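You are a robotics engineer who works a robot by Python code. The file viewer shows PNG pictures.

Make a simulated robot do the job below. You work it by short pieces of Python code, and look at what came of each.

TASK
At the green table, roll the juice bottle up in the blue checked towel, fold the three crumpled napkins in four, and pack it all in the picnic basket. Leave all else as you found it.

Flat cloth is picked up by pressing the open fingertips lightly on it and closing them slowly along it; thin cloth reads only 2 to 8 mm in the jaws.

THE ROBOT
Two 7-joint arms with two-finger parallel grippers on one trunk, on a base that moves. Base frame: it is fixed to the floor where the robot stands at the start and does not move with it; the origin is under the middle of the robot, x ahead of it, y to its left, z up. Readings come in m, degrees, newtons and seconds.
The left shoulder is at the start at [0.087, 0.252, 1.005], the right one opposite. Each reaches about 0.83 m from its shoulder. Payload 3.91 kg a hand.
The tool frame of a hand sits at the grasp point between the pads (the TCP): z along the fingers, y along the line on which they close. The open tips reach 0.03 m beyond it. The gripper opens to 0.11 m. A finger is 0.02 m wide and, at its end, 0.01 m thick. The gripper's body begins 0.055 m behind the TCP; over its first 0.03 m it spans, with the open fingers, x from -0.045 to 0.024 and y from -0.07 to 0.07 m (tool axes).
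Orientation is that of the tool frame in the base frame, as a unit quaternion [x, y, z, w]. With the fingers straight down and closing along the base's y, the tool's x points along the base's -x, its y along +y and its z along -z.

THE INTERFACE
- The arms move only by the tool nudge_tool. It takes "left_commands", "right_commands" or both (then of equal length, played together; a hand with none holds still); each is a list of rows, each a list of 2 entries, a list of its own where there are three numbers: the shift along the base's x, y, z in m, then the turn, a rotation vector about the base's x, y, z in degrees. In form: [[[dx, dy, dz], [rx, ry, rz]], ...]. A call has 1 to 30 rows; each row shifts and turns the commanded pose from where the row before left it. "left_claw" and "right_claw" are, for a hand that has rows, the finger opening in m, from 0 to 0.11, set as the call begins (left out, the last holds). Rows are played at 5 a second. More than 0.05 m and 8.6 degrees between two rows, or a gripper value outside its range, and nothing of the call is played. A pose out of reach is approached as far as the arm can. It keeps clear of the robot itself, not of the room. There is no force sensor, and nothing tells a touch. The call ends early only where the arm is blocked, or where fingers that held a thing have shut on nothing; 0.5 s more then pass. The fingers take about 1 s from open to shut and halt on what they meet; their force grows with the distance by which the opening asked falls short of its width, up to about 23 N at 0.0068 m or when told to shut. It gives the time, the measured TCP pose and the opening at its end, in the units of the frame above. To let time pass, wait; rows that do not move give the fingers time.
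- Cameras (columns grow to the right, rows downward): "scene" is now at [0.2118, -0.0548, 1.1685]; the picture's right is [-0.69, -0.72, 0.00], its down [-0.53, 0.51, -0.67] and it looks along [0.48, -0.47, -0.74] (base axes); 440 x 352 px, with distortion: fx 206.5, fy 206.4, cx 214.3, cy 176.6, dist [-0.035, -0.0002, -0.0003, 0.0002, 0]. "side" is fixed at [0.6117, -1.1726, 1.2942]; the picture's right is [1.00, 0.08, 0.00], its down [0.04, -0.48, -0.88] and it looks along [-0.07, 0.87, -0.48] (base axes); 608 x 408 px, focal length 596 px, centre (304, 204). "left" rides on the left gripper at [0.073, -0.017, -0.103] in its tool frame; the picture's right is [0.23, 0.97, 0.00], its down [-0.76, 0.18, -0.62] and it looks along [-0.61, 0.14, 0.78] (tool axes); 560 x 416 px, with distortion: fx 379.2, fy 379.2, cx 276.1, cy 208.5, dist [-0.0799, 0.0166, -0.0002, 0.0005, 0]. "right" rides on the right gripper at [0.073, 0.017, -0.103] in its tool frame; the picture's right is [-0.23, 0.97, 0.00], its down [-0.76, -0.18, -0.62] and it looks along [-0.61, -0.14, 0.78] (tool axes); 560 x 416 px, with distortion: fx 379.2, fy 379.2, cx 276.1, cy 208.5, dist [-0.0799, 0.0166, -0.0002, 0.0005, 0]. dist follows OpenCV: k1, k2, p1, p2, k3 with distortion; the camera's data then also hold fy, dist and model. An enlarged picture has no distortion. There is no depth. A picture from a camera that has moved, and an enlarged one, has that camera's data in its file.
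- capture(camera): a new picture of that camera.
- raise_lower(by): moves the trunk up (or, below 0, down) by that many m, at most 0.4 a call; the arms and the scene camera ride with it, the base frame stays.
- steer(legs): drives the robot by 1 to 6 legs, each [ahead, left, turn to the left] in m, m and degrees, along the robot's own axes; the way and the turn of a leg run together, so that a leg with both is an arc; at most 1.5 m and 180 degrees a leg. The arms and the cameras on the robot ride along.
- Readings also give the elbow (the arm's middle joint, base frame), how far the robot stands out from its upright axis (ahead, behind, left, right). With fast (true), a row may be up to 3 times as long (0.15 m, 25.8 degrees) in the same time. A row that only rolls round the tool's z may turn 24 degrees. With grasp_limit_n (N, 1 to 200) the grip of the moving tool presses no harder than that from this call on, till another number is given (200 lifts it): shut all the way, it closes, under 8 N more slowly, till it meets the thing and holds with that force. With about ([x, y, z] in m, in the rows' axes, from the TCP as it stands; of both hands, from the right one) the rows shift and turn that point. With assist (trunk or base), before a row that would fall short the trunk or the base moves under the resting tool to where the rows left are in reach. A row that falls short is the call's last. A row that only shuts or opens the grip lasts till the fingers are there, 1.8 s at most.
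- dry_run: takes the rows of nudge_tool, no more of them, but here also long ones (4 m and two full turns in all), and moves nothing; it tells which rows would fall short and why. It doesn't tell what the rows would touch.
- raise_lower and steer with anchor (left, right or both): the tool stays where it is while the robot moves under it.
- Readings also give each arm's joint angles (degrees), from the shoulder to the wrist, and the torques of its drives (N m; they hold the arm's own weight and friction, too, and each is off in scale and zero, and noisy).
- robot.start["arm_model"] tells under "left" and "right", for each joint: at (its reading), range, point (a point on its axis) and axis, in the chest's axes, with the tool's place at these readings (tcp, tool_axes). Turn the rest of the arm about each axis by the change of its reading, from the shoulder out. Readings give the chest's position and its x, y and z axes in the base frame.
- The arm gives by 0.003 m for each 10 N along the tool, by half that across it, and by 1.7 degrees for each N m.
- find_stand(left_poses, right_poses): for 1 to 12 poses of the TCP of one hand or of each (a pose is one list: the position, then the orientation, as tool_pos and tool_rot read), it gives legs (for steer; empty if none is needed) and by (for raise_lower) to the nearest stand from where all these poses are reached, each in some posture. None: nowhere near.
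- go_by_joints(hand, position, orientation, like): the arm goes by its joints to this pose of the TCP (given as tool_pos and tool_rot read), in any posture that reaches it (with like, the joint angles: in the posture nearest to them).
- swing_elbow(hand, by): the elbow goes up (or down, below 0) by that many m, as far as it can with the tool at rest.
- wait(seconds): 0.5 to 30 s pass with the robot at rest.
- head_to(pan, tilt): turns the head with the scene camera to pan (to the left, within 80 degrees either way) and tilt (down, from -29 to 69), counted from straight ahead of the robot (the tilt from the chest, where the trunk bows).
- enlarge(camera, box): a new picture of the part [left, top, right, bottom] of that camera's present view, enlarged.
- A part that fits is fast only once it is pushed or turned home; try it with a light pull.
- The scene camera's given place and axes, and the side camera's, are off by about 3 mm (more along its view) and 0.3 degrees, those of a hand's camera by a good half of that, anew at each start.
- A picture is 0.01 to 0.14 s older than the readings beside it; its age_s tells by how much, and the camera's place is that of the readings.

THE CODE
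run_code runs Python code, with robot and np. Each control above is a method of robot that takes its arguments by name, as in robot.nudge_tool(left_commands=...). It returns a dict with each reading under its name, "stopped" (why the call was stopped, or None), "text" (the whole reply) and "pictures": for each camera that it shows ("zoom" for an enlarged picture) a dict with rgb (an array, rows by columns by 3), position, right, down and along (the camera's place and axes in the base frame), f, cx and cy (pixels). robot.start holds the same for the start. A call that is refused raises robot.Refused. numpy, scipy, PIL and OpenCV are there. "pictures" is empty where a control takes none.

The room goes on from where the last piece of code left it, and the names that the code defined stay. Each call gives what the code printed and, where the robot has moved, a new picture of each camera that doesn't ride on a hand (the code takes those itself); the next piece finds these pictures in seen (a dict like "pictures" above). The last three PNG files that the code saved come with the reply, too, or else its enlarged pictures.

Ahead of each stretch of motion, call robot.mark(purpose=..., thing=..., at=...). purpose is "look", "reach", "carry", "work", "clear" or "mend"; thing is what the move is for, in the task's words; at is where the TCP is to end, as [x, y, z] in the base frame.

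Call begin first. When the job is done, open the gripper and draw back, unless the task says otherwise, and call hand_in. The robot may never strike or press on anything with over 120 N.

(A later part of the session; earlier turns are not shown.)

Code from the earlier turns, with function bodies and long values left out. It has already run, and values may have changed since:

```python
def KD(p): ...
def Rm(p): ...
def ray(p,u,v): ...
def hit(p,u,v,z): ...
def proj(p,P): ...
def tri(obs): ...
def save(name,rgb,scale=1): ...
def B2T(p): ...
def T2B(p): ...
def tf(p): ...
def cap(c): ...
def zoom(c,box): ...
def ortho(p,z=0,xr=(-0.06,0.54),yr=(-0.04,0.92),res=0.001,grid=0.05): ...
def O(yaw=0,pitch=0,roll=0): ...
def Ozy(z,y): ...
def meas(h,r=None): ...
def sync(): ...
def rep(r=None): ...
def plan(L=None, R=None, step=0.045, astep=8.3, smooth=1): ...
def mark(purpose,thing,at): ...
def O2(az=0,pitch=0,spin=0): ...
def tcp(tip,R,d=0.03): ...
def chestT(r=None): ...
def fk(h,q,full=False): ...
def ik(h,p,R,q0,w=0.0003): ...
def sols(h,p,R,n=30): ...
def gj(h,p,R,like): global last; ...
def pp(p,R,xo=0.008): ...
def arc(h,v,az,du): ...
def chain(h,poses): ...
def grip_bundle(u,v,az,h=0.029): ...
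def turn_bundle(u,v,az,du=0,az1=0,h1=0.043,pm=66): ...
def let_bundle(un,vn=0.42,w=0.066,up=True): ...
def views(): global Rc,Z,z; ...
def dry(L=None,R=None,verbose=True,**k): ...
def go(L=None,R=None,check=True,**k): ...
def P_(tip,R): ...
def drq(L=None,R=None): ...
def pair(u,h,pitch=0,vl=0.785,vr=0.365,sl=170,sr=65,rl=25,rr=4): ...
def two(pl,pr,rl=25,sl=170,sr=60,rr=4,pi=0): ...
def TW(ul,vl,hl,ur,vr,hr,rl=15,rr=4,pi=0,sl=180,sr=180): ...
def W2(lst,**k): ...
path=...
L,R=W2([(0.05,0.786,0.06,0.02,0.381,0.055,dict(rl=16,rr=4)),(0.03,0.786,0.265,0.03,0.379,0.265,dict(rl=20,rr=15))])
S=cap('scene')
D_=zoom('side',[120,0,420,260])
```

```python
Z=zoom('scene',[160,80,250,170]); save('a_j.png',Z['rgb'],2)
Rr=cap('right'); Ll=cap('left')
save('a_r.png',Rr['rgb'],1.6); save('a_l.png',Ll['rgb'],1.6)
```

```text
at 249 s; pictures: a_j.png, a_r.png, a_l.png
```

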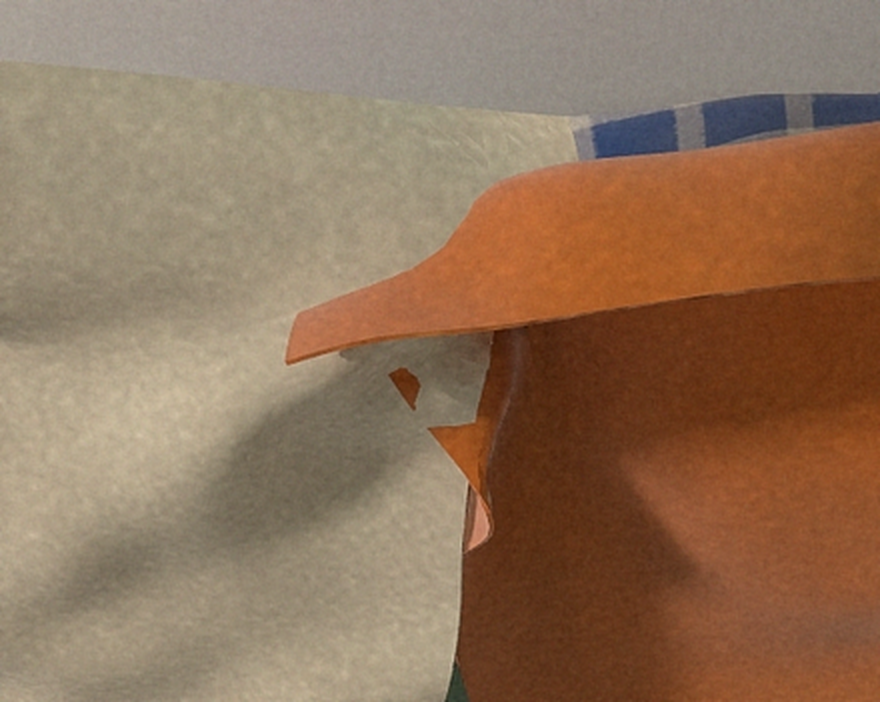

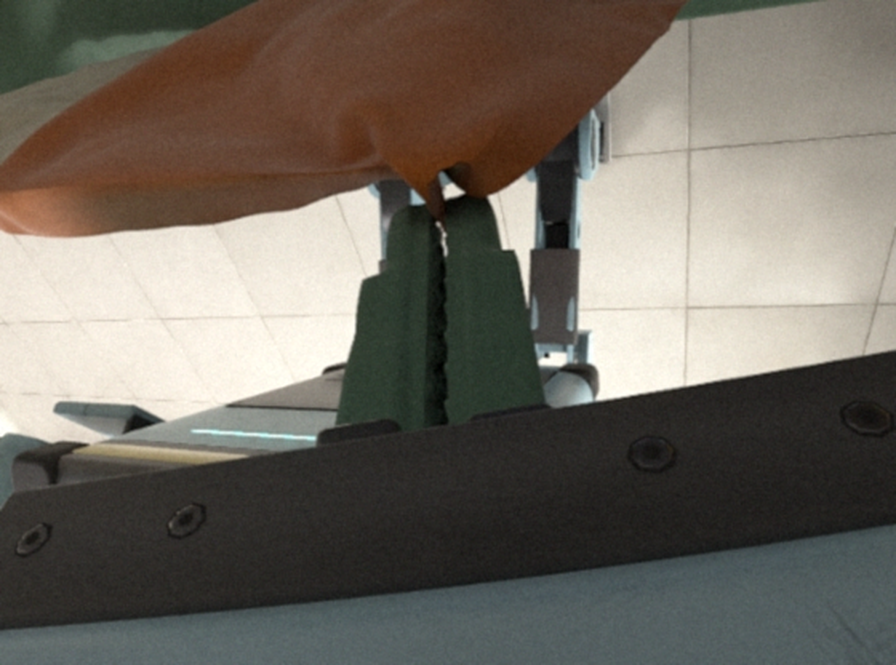

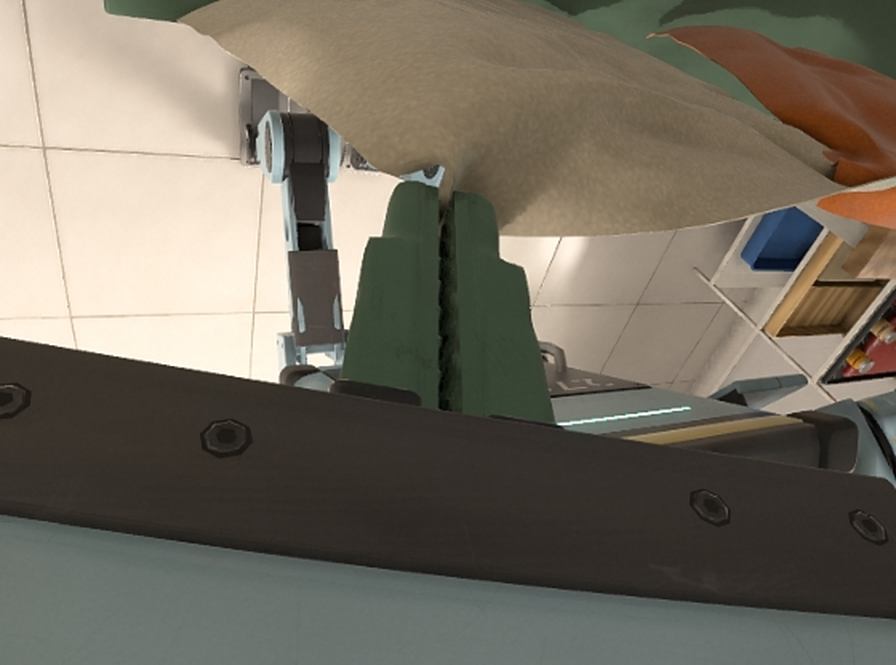

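```python
S=cap('scene')
def hitu(p,x,y,u0):
    a=np.array(hit(p,x,y,0.0)); c=np.array(p['position']); d=a-c
    return c+d*(u0-c[0])/d[0]
for n,(x,y) in dict(beige_bl=(83,448),beige_br=(393,433),or_bl=(455,428),or_br=(750,416),J=(410,260),or_tl=(373,245),be_tr=(447,190),Jlow=(420,295)).items():
    print(n,np.round(hitu(S,x/2,y/2,0.04),3))
D_=cap('side')
print('or_br',np.round(tri([(S,375,208),(D_,226,158)])[0] if isinstance(tri([(S,375,208),(D_,226,158)]),tuple) else tri([(S,375,208),(D_,226,158)]),3))
```

```text
beige_bl [ 0.04   0.9   -0.008]
beige_br [0.04  0.6   0.026]
or_bl [0.04  0.547 0.035]
or_br [0.04  0.301 0.052]
J [0.04  0.579 0.21 ]
or_tl [0.04  0.598 0.219]
be_tr [0.04  0.561 0.249]
Jlow [0.04  0.574 0.186]
or_br [0.021 0.32  0.075]
at 249 s; pictures: none, as the robot has not moved
```

```python
vl,vr=0.788,0.369
mark('work','orange and beige napkins',(0.2,0.58,0.1))
path=[(-0.06,vl,0.26,-0.06,vr,0.26),(-0.068,vl,0.17,-0.068,vr,0.17),(-0.058,vl,0.125,-0.058,vr,0.125),(0,vl,0.085,0,vr,0.085),(0.12,vl,0.07,0.12,vr,0.07),(0.19,vl,0.073,0.19,vr,0.073)]
L,R=W2(path,rl=20,rr=15)
go(L=L,R=R,step=0.025)
S=cap('scene'); D_=zoom('side',[200,60,440,240])
Z=zoom('scene',[60,140,360,270]); im=ortho(Z,z=0.005,xr=(-0.08,0.28),yr=(0.26,0.9),res=0.0007)
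save('a_scene.png',S['rgb'],2); save('a_side.png',D_['rgb'],1.5); save('a_ortho.png',im,1)
```

```text
21 rows
t 253.9 stopped: None
left p [0.1906 0.7984 0.1029] err [0.6 0.1 1.7] aerr 0.5 w 0.0018 z [ 0.   -0.35 -0.94] y [-0.   -0.94  0.35]
   q [126.2, 48.5, -74.5, 93.1, -74.4, 91.2, 46.8] tq [17.86, 1.5, 8.56, 0.5, -0.42, -0.01, 0.15] elb [-0.04  1.05  0.2 ]
right p [0.1883 0.3629 0.1034] err [-1.7  1.7  1.4] aerr 0.3 w 0.0023 z [-0.    0.26 -0.96] y [ 0.   -0.96 -0.26]
   q [126.0, 44.0, -73.2, 93.8, 101.3, -95.2, -128.1] tq [16.78, 1.98, 8.1, -1.31, -0.27, -0.14, 0.03] elb [-0.02  0.11  0.2 ]
at 254 s; pictures: scene, side, a_scene.png, a_side.png, a_ortho.png
```

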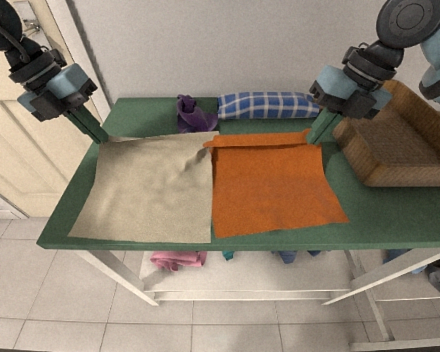

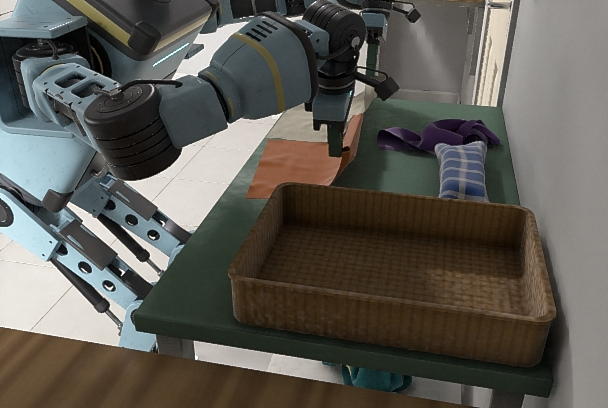

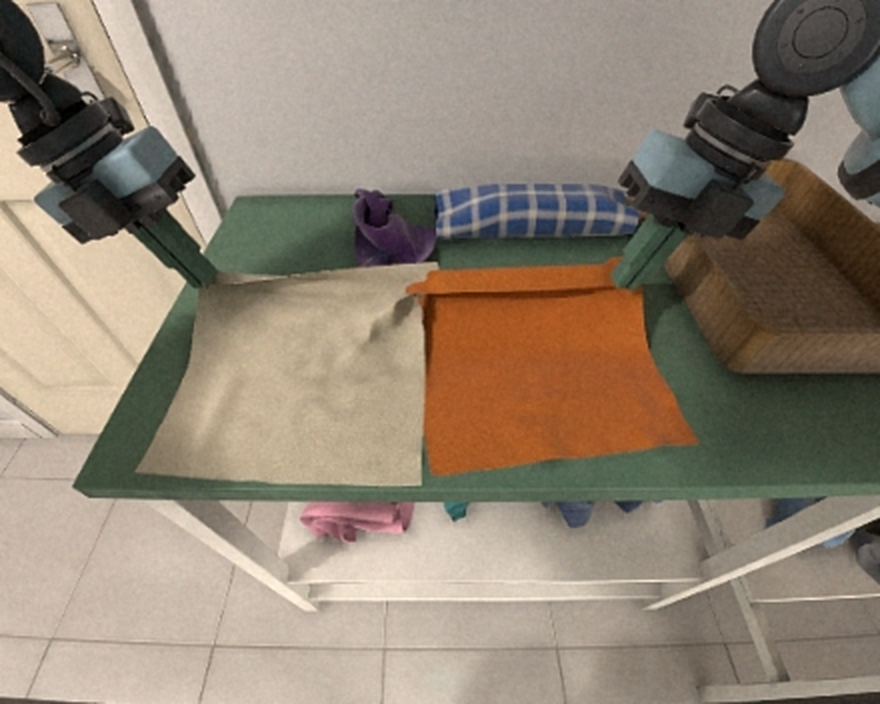

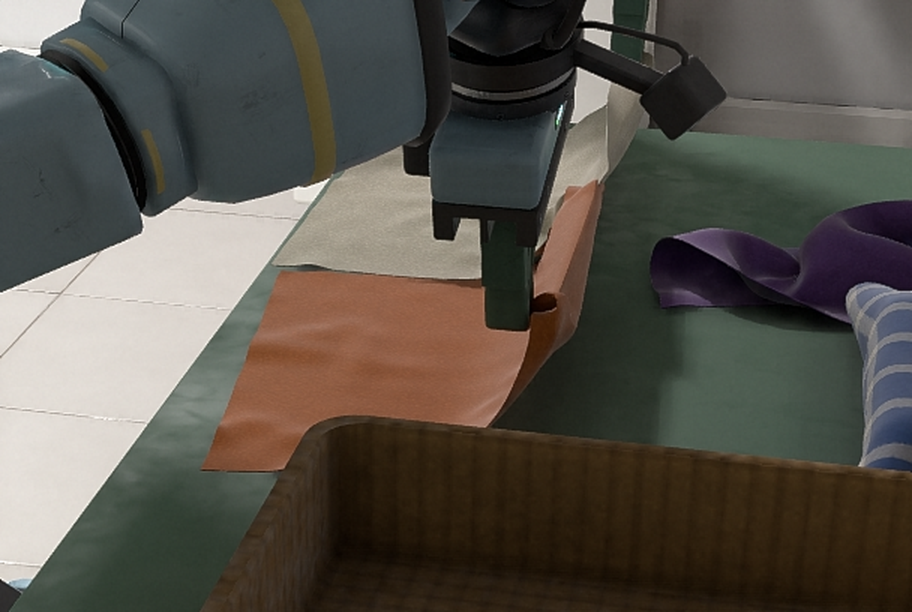

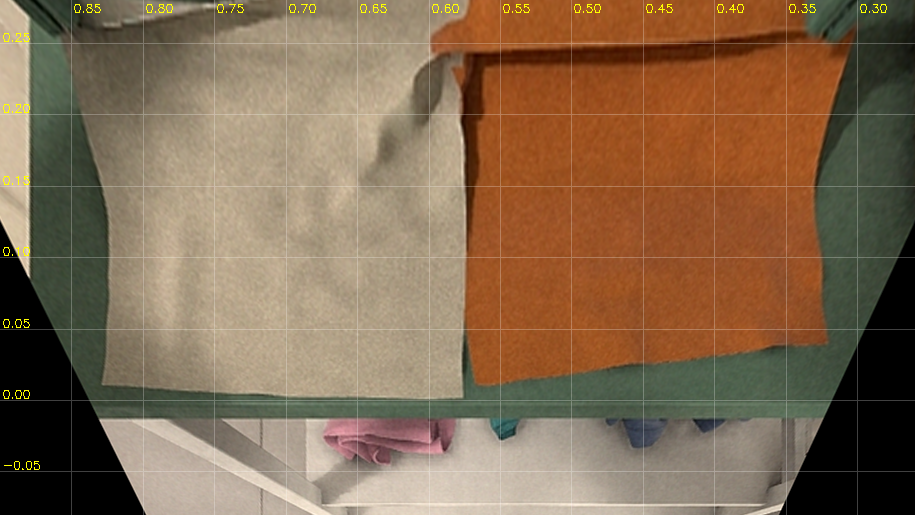

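```python
mark('work','orange and beige napkins',(0.05,0.58,0.08))
path=[(0.165,0.788,0.093,0.178,0.369,0.093),(0.10,0.787,0.083,0.118,0.369,0.085),(0.04,0.786,0.05,0.06,0.369,0.055)]
L,R=W2(path,rl=20,rr=15)
go(L=L,R=R,step=0.02)
S=cap('scene'); D_=zoom('side',[200,80,380,220])
Z=zoom('scene',[60,140,360,270]); im=ortho(Z,z=0.005,xr=(-0.08,0.28),yr=(0.26,0.9),res=0.0007)
Rr=cap('right');
save('a_r.png',Rr['rgb'],1.6); save('a_side.png',D_['rgb'],1.5); save('a_ortho.png',im,1)
```

```text
10 rows
t 256.5 stopped: None
left p [0.0413 0.7974 0.0793] err [1.3 1.2 1.1] aerr 0.4 w 0.0018 z [ 0.   -0.35 -0.94] y [-0.   -0.94  0.35]
   q [122.9, 66.5, -72.4, 128.3, -72.1, 84.3, 63.1] tq [11.78, 1.5, 6.02, -0.2, -0.21, -0.01, 0.05] elb [-0.12  1.12  0.19]
right p [0.059  0.3626 0.0843] err [-1.   1.3  0.3] aerr 0.3 w 0.0023 z [-0.    0.26 -0.96] y [ 0.   -0.96 -0.26]
   q [123.4, 58.1, -71.3, 124.7, 104.6, -90.4, -111.8] tq [12.58, 0.63, 7.01, -2.05, -0.01, -0.3, 0.04] elb [-0.08  0.05  0.19]
at 257 s; pictures: scene, side, a_r.png, a_side.png, a_ortho.png
```

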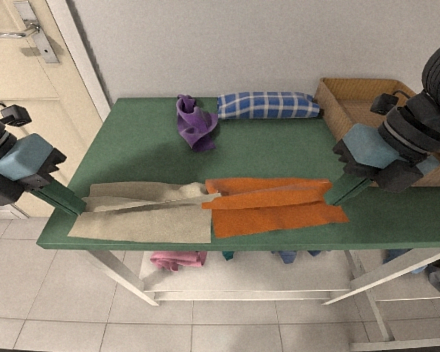

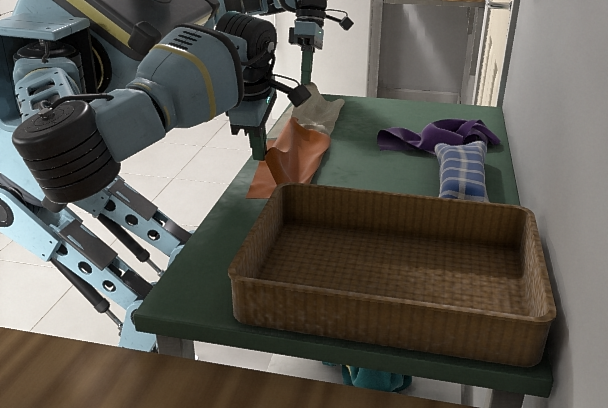

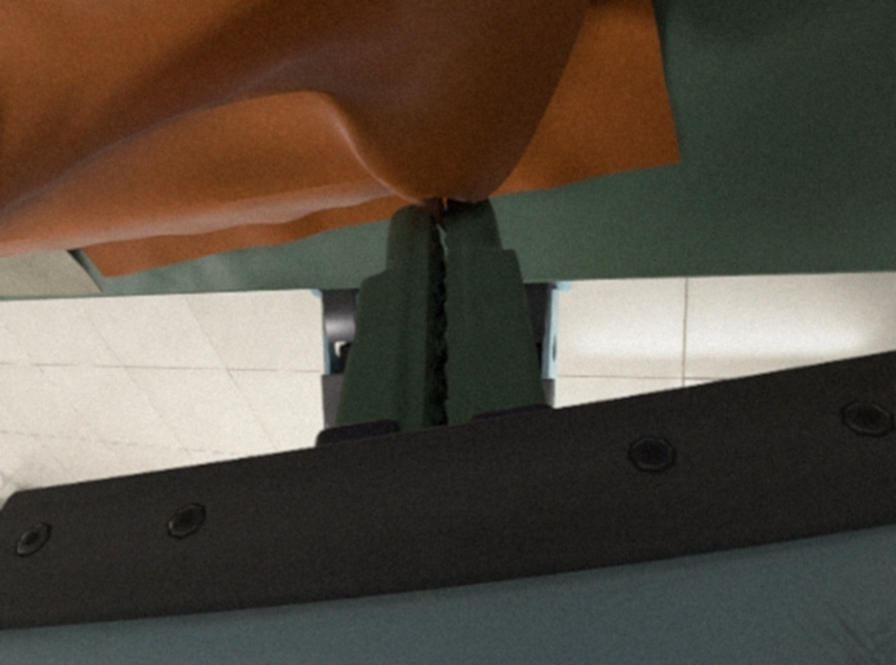

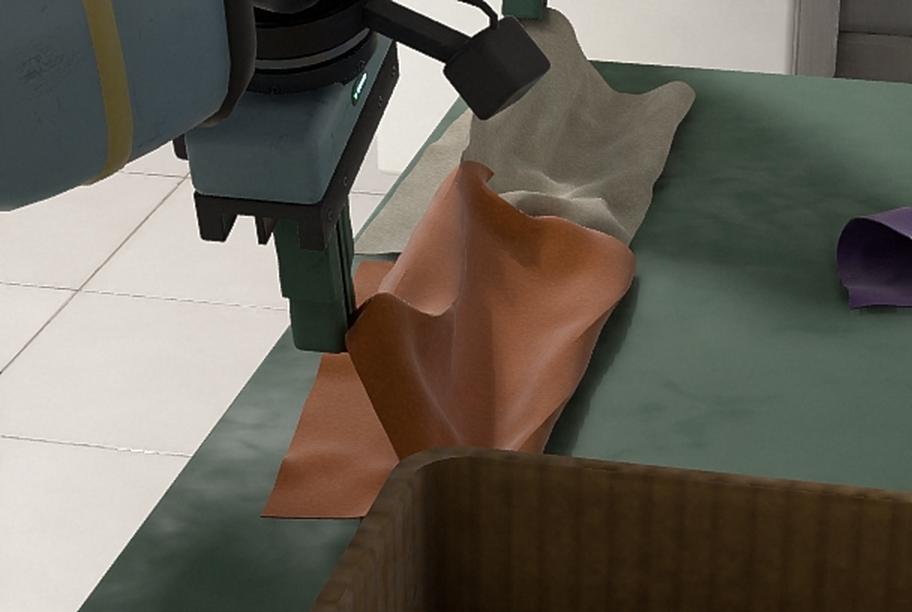

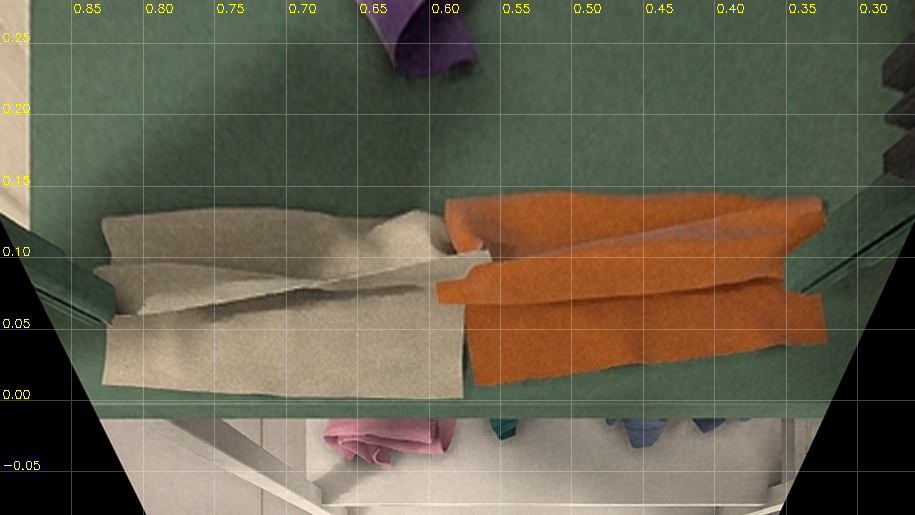

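```python
mark('work','orange and beige napkins',(0.02,0.58,0.04))
path=[(0.018,0.786,0.028,0.038,0.369,0.03),(0.009,0.784,0.009,0.029,0.370,0.009)]
L,R=W2(path,rl=18,rr=12)
go(L=L,R=R,step=0.012)
S=cap('scene'); D_=zoom('side',[200,80,380,220])
Z=zoom('scene',[60,140,360,270]); im=ortho(Z,z=0.005,xr=(-0.08,0.28),yr=(0.26,0.9),res=0.0007)
Rr=cap('right');Ll=cap('left')
save('a_r.png',np.hstack([Ll['rgb'],Rr['rgb']]),1.2); save('a_side.png',D_['rgb'],1.5); save('a_ortho.png',im,1)
```

```text
5 rows
t 258.2 stopped: None
left p [0.0103 0.7939 0.038 ] err [1.3 0.7 0.5] aerr 0.4 w 0.0018 z [ 0.   -0.31 -0.95] y [ 0.   -0.95  0.31]
   q [120.9, 69.2, -77.3, 136.2, -78.1, 80.1, 67.0] tq [10.89, 1.64, 6.98, 0.53, -0.26, -0.15, 0.14] elb [-0.14  1.12  0.18]
right p [0.0276 0.364  0.0388] err [-1.4  0.2  0.5] aerr 0.5 w 0.0023 z [ 0.    0.22 -0.98] y [ 0.   -0.98 -0.22]
   q [118.9, 60.1, -74.0, 132.9, 98.1, -87.9, -107.2] tq [12.13, 1.57, 7.18, -0.96, 0.08, -0.1, 0.15] elb [-0.09  0.04  0.17]
at 258 s; pictures: scene, side, a_r.png, a_side.png, a_ortho.png
```

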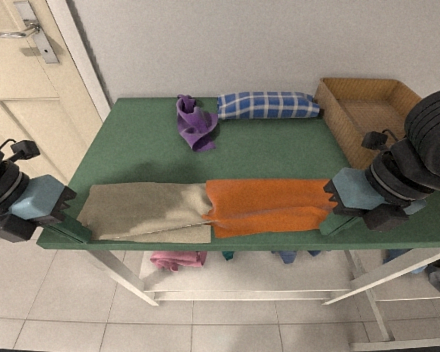

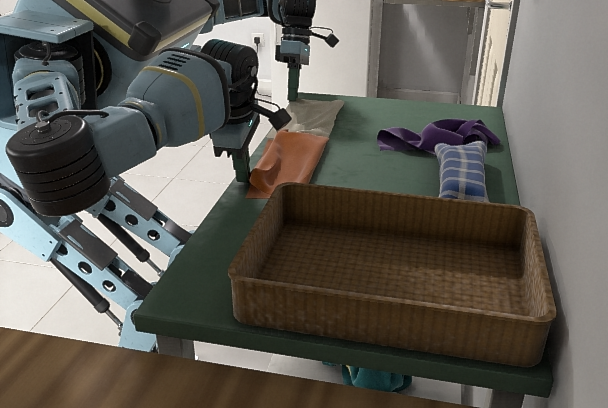

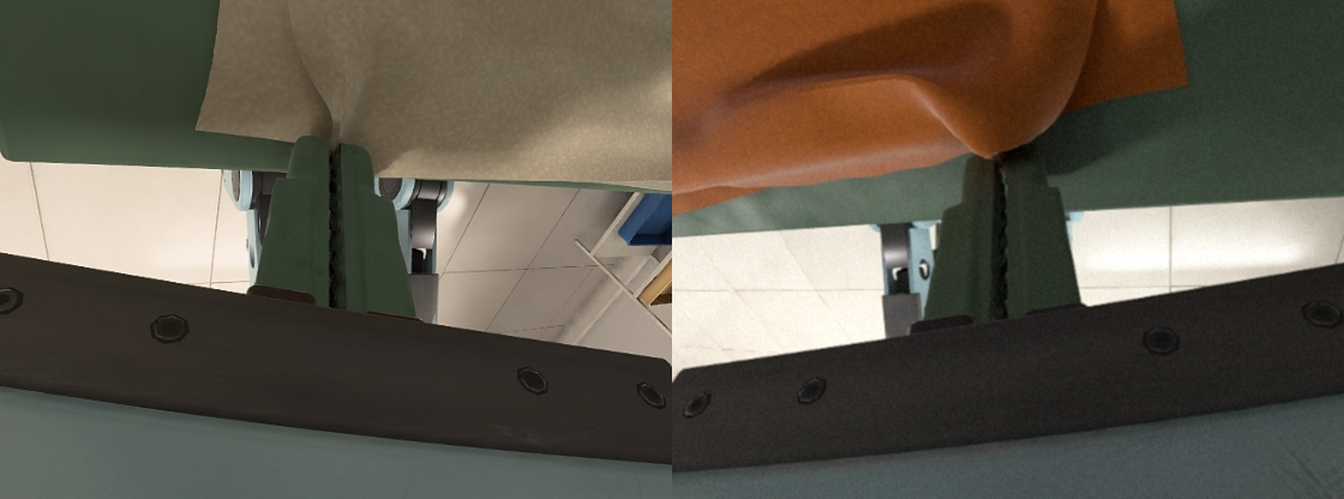

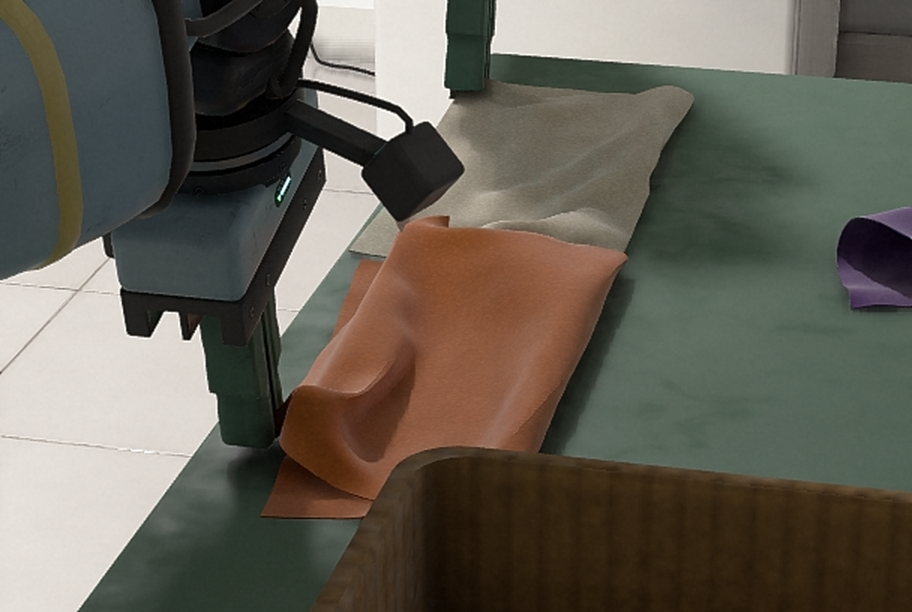

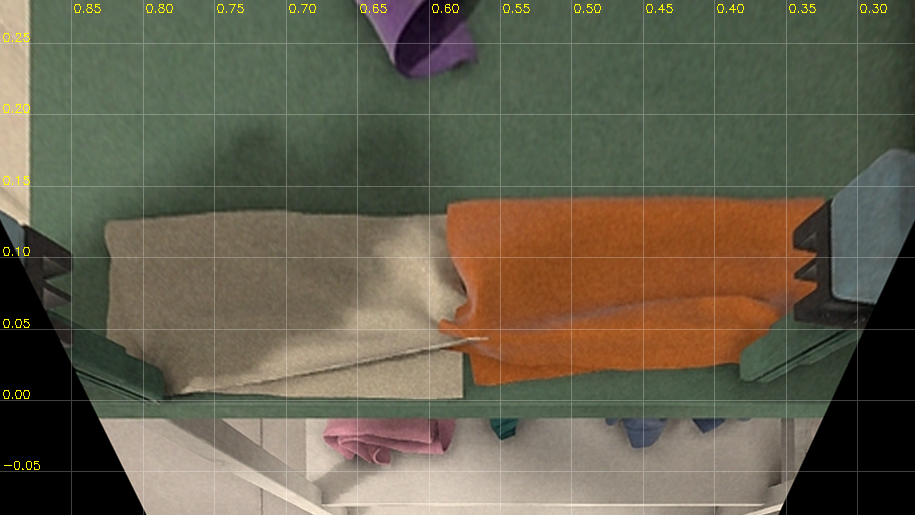

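```python
mark('work','orange and beige napkins',(0.02,0.58,0.04))
path=[(0.006,0.791,0.012,0.025,0.362,0.012)]
L,R=W2(path,rl=18,rr=12)
go(L=L,R=R,step=0.005)
S=cap('scene'); D_=zoom('side',[200,80,380,220])
Z=zoom('scene',[60,140,360,270]); im=ortho(Z,z=0.005,xr=(-0.08,0.28),yr=(0.26,0.9),res=0.0007)
Rr=cap('right');Ll=cap('left')
save('a_r.png',np.hstack([Ll['rgb'],Rr['rgb']]),1.2); save('a_side.png',D_['rgb'],1.5); save('a_ortho.png',im,1)
```

```text
2 rows
t 258.9 stopped: None
left p [0.0077 0.7996 0.0417] err [ 1.7 -0.6  1.2] aerr 0.6 w 0.0018 z [ 0.   -0.32 -0.95] y [-0.   -0.95  0.32]
   q [120.9, 70.7, -76.7, 136.5, -77.1, 80.2, 65.7] tq [10.19, 3.15, 6.43, -0.04, -0.49, 0.7, 0.1] elb [-0.14  1.13  0.18]
right p [0.0238 0.3577 0.0422] err [-1.2  1.9  0.9] aerr 0.8 w 0.0025 z [ 0.    0.22 -0.98] y [ 0.01 -0.98 -0.22]
   q [118.9, 61.7, -73.3, 133.5, 99.1, -87.9, -108.2] tq [11.18, 2.84, 6.76, -2.3, -0.3, -1.07, 0.11] elb [-0.1   0.04  0.17]
at 259 s; pictures: scene, side, a_r.png, a_side.png, a_ortho.png
```

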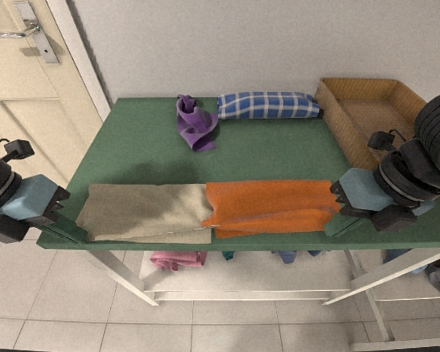

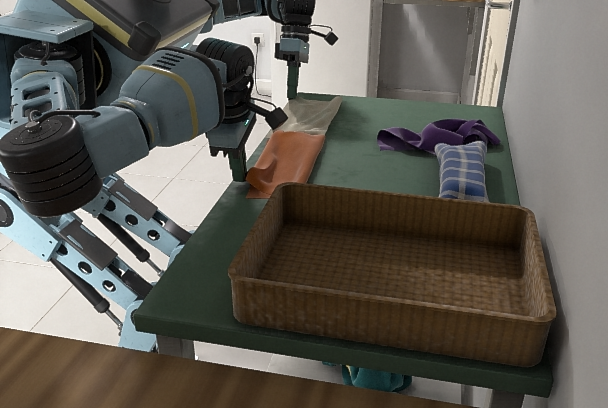

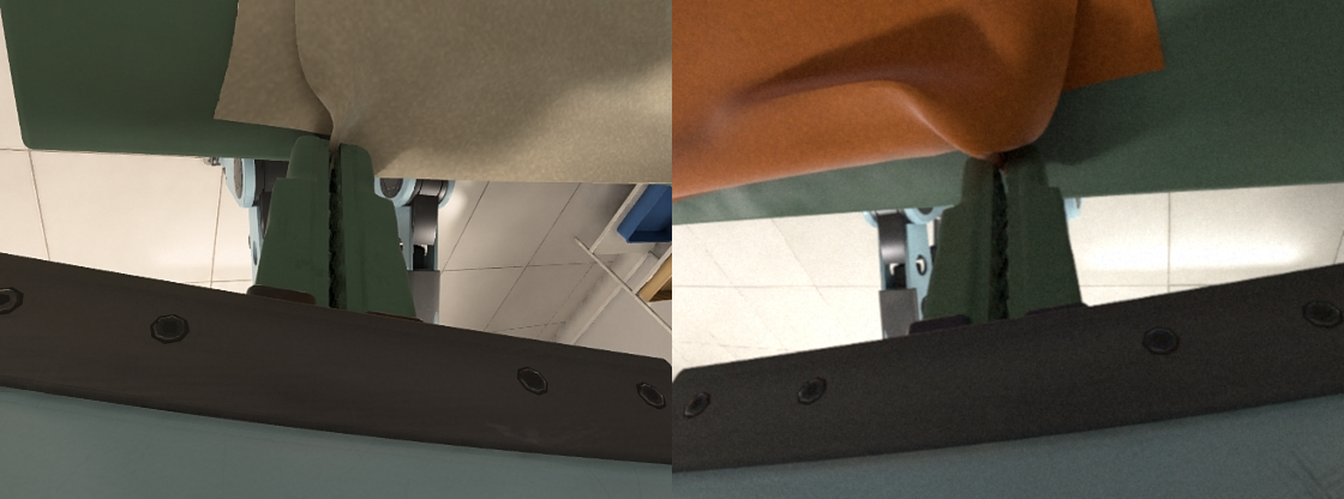

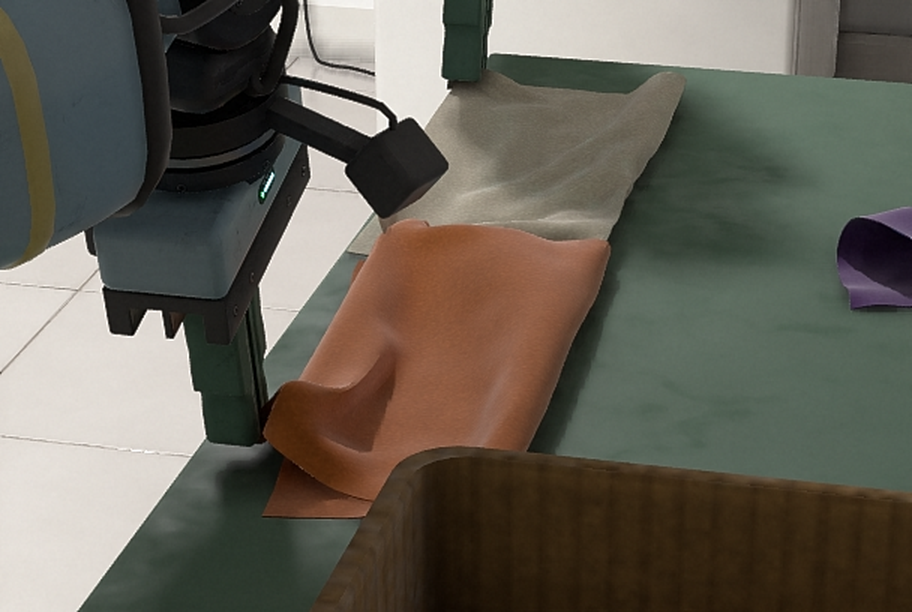

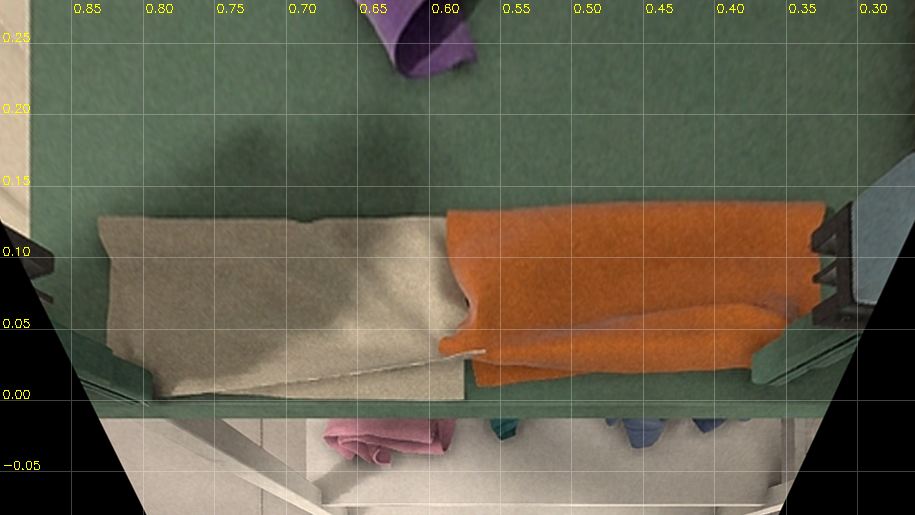

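```python
mark('clear','orange and beige napkins',(0.06,0.58,0.1))
L,R=W2([(0.008,0.785,0.010,0.028,0.368,0.010)],rl=18,rr=12)
go(L=L,R=R,step=0.004,quiet=True)
go(L=[None],R=[None],lc=0.02,rc=0.02,quiet=True)
L,R=W2([(0.002,0.788,0.035,0.022,0.365,0.035,dict(rl=16,rr=10)),(0.04,0.812,0.075,0.06,0.338,0.075,dict(rl=4,rr=4))])
go(L=L,R=R,step=0.02)
S=cap('scene'); D_=zoom('side',[200,80,380,220])
Z=zoom('scene',[60,140,360,270]); im=ortho(Z,z=0.005,xr=(-0.04,0.2),yr=(0.26,0.9),res=0.0006)
Rr=cap('right');Ll=cap('left')
save('a_r.png',np.hstack([Ll['rgb'],Rr['rgb']]),1.2); save('a_side.png',D_['rgb'],1.5); save('a_ortho.png',im,1)
```

```text
6 rows
t 262.1 stopped: None
left p [0.0414 0.8149 0.1065] err [1.4 0.8 1.6] aerr 0.2 w 0.02 z [ 0.   -0.07 -1.  ] y [ 0.   -1.    0.07]
   q [130.9, 59.8, -74.3, 126.8, -74.0, 100.5, 69.6] tq [12.77, 0.51, 6.76, -0.09, -0.25, -0.4, 0.16] elb [-0.09  1.09  0.21]
right p [0.0593 0.3362 0.1053] err [-0.7  0.3  0.4] aerr 0.2 w 0.0202 z [-0.    0.07 -1.  ] y [ 0.   -1.   -0.07]
   q [127.9, 55.7, -71.9, 123.0, 104.0, -102.1, -110.4] tq [13.01, -0.11, 7.21, -1.6, -0.05, 0.11, 0.07] elb [-0.07  0.06  0.2 ]
at 262 s; pictures: scene, side, a_r.png, a_side.png, a_ortho.png
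```

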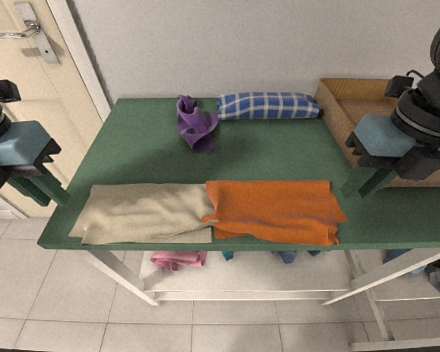

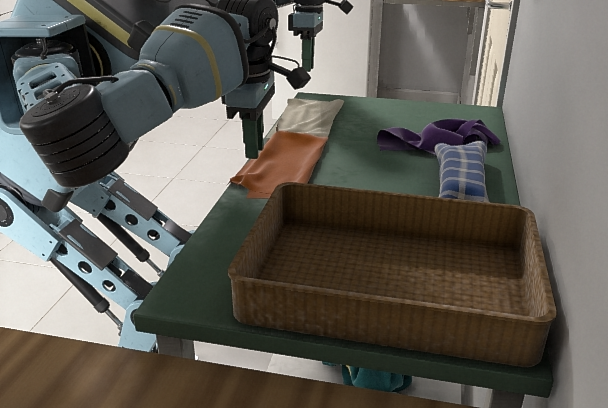

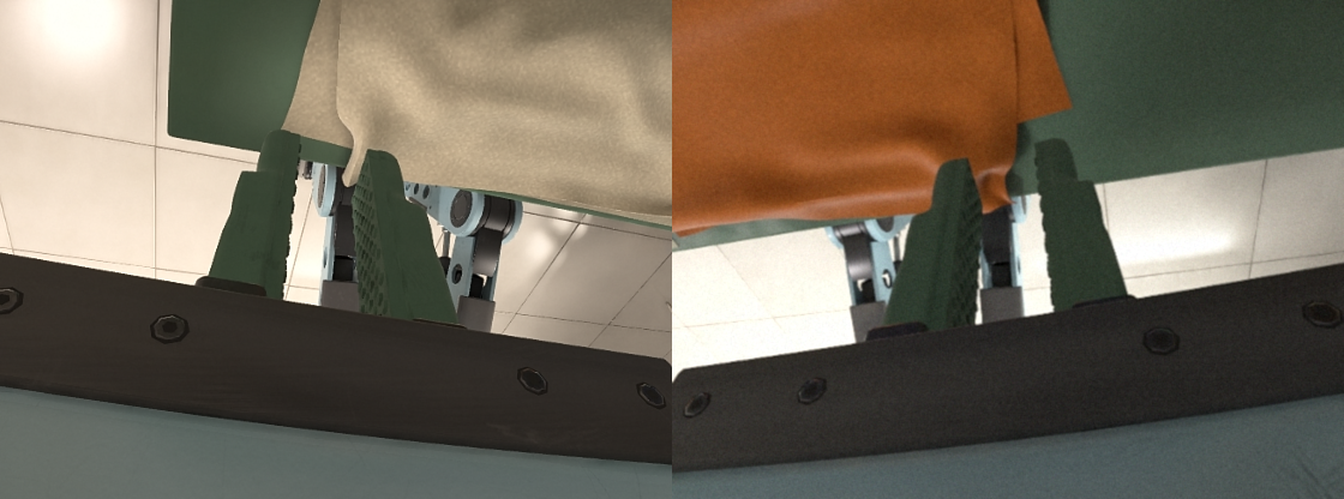

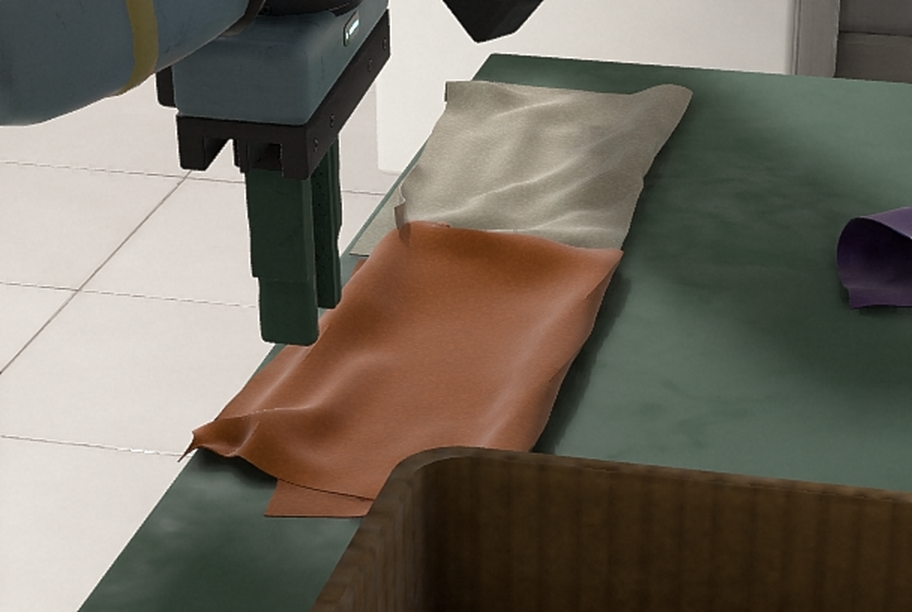

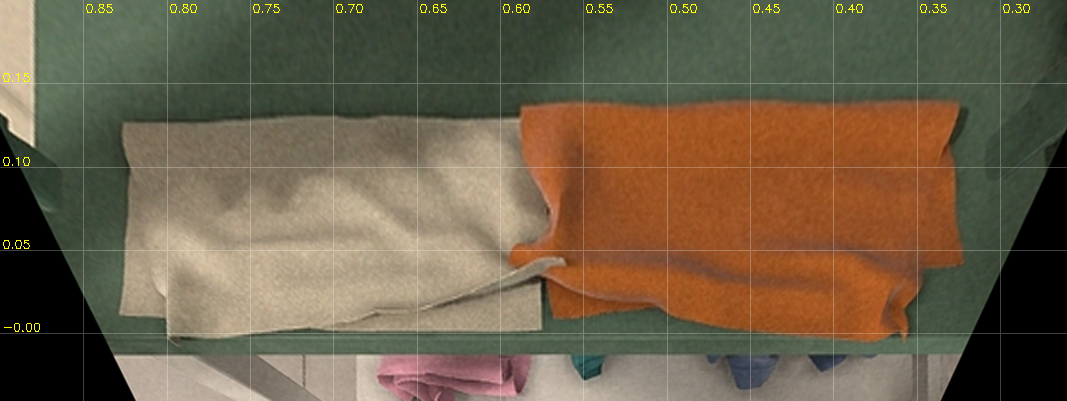

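```python
Rr=cap('right'); save('a_r.png',Rr['rgb'],2)
im=ortho(Rr,z=0.006,xr=(-0.04,0.17),yr=(0.29,0.5),res=0.0003,grid=0.02); save('a_o.png',im,1)
Zs=zoom('side',[215,150,295,210]); save('a_side.png',Zs['rgb'],1.5)
```

```text
at 262 s; pictures: a_r.png, a_o.png, a_side.png
```

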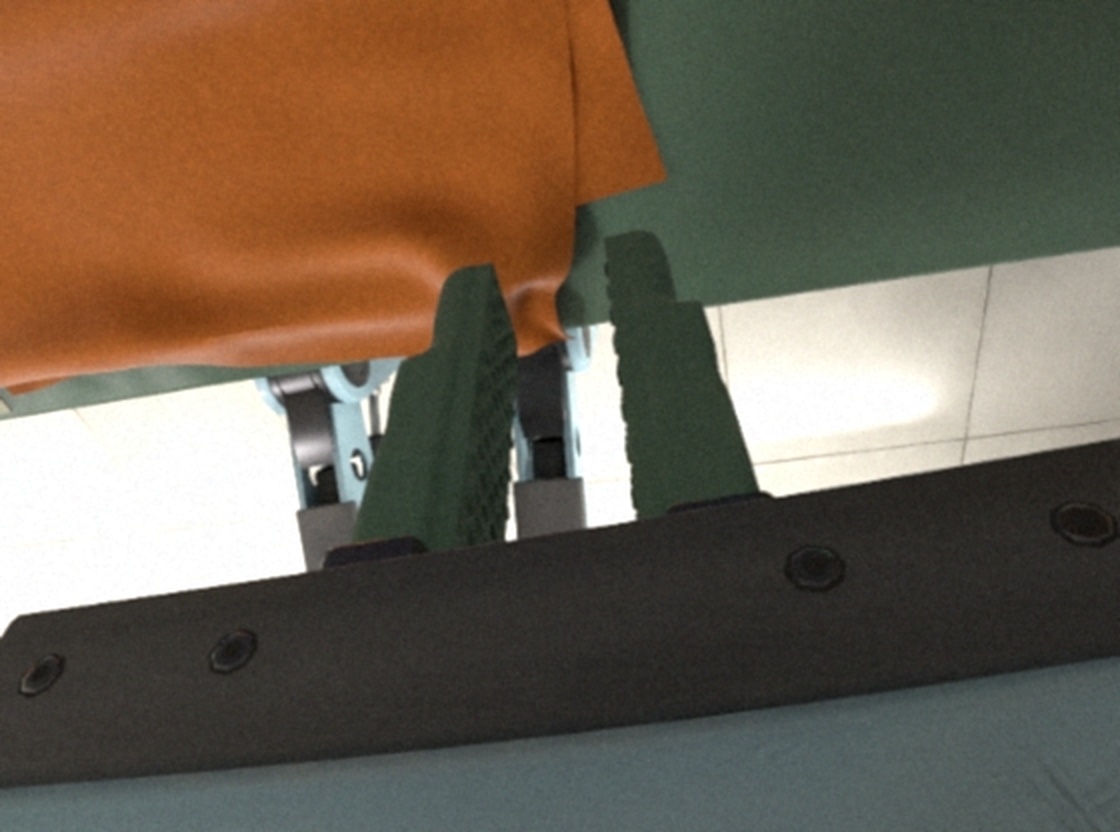

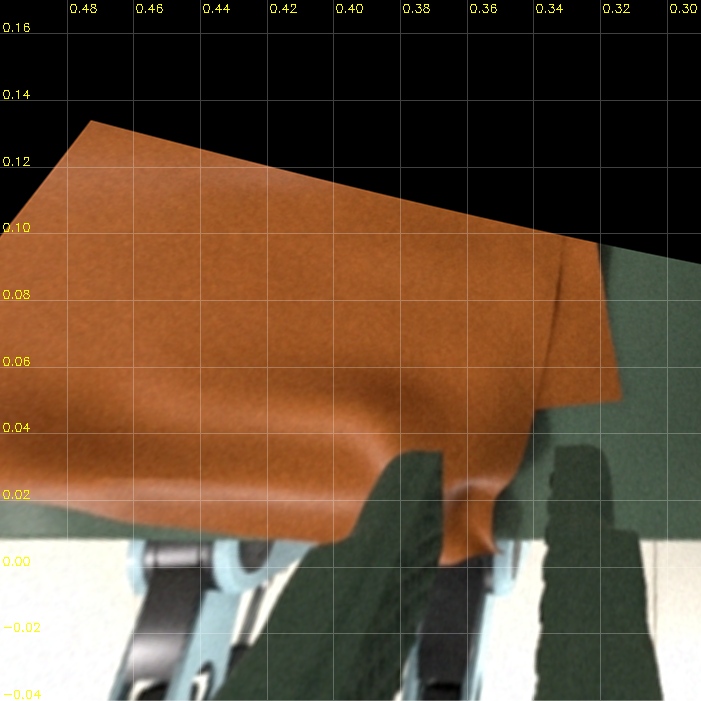

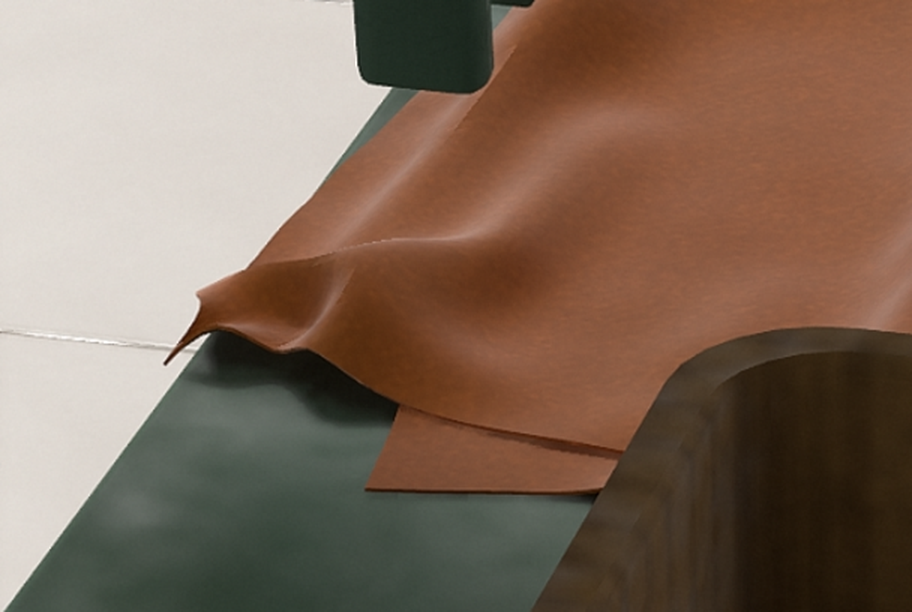

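```python
mark('reach','orange napkin',(0.012,0.362,0.03))
Rv=O(180,0,0)
go(R=[P_(np.array([0.012,0.361,0.025]),Rv),P_(np.array([0.012,0.361,0.0005]),Rv)],rc=0.032,step=0.025)
go(R=[None],rc=0,grasp_limit_n=7.5)
Rr=cap('right'); save('a_r.png',Rr['rgb'],1.6)
Zs=zoom('side',[215,140,305,210]); save('a_side.png',Zs['rgb'],1.5)
```

```text
4 rows
t 263.2 stopped: None
left p [0.0411 0.8148 0.1066] err [1.1 0.7 1.7] aerr 0.4 w 0.02 z [ 0.01 -0.07 -1.  ] y [ 0.   -1.    0.07]
   q [130.9, 59.9, -74.3, 126.8, -74.0, 100.5, 69.6] tq [12.04, 0.05, 6.75, -0.22, -0.19, -0.33, 0.07] elb [-0.09  1.09  0.21]
right p [0.0112 0.3612 0.0329] err [-0.8  0.2  2.4] aerr 0.5 w 0.032 z [ 0.01  0.01 -1.  ] y [-0.   -1.   -0.01]
   q [122.7, 54.5, -78.8, 135.7, 95.0, -96.9, -98.6] tq [9.82, 0.27, 5.47, -0.84, 0.1, 0.13, 0.02] elb [-0.06  0.06  0.18]
1 rows
t 265.7 stopped: None
left p [0.0419 0.8152 0.1064] err [1.9 1.1 1.5] aerr 0.4 w 0.02 z [ 0.01 -0.07 -1.  ] y [ 0.   -1.    0.07]
   q [130.9, 59.8, -74.3, 126.7, -74.0, 100.5, 69.5] tq [12.85, 0.37, 6.7, -0.73, -0.29, -0.25, 0.07] elb [-0.09  1.09  0.21]
right p [0.0114 0.3621 0.0331] err [-0.6  1.1  2.6] aerr 0.5 w 0.0025 z [ 0.    0.01 -1.  ] y [-0.   -1.   -0.01]
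   q [122.6, 54.4, -78.7, 135.6, 95.1, -97.0, -98.5] tq [10.37, 1.16, 5.6, -1.05, -0.02, -0.25, 0.01] elb [-0.06  0.06  0.18]
at 266 s; pictures: scene, side, a_r.png, a_side.png
```

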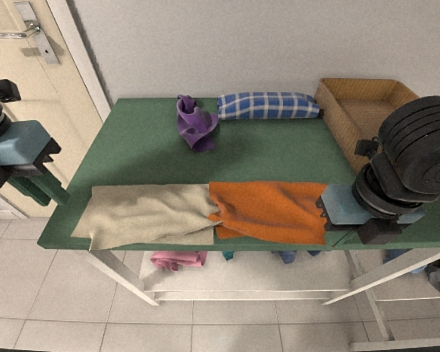

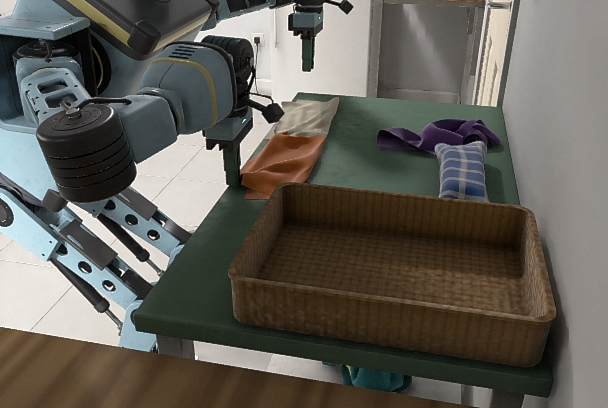

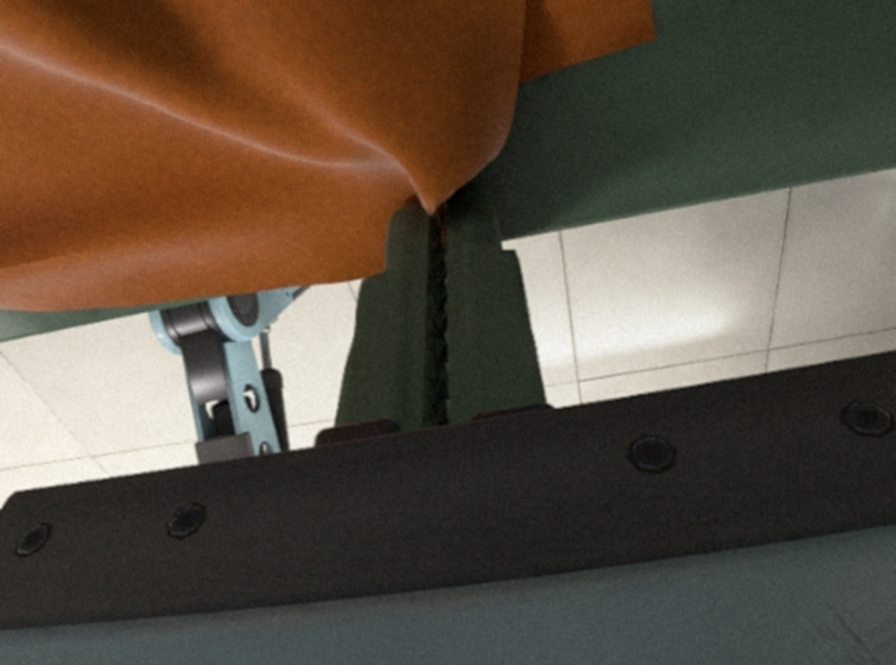

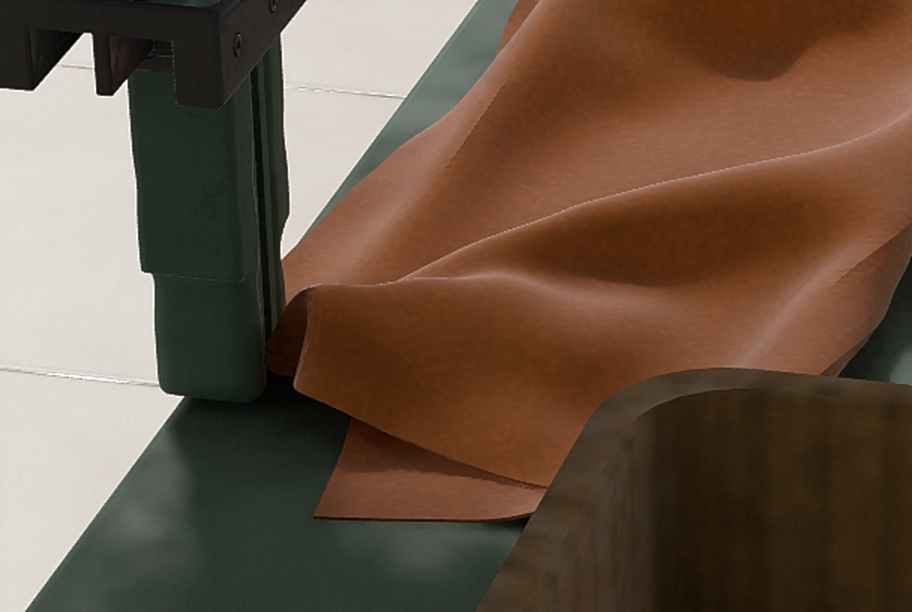

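```python
def ov(name='a_ortho.png',xr=(-0.04,0.2),yr=(0.26,0.9),res=0.0006,box=[60,140,360,270],z=0.005):
    Z=zoom('scene',box); im=ortho(Z,z=z,xr=xr,yr=yr,res=res); save(name,im,1); return Z
ov()
Ll=cap('left'); im=ortho(Ll,z=0.004,xr=(-0.04,0.17),yr=(0.62,0.88),res=0.0003,grid=0.02); save('a_o.png',im,1)
```

```text
at 266 s; pictures: a_ortho.png, a_o.png
```

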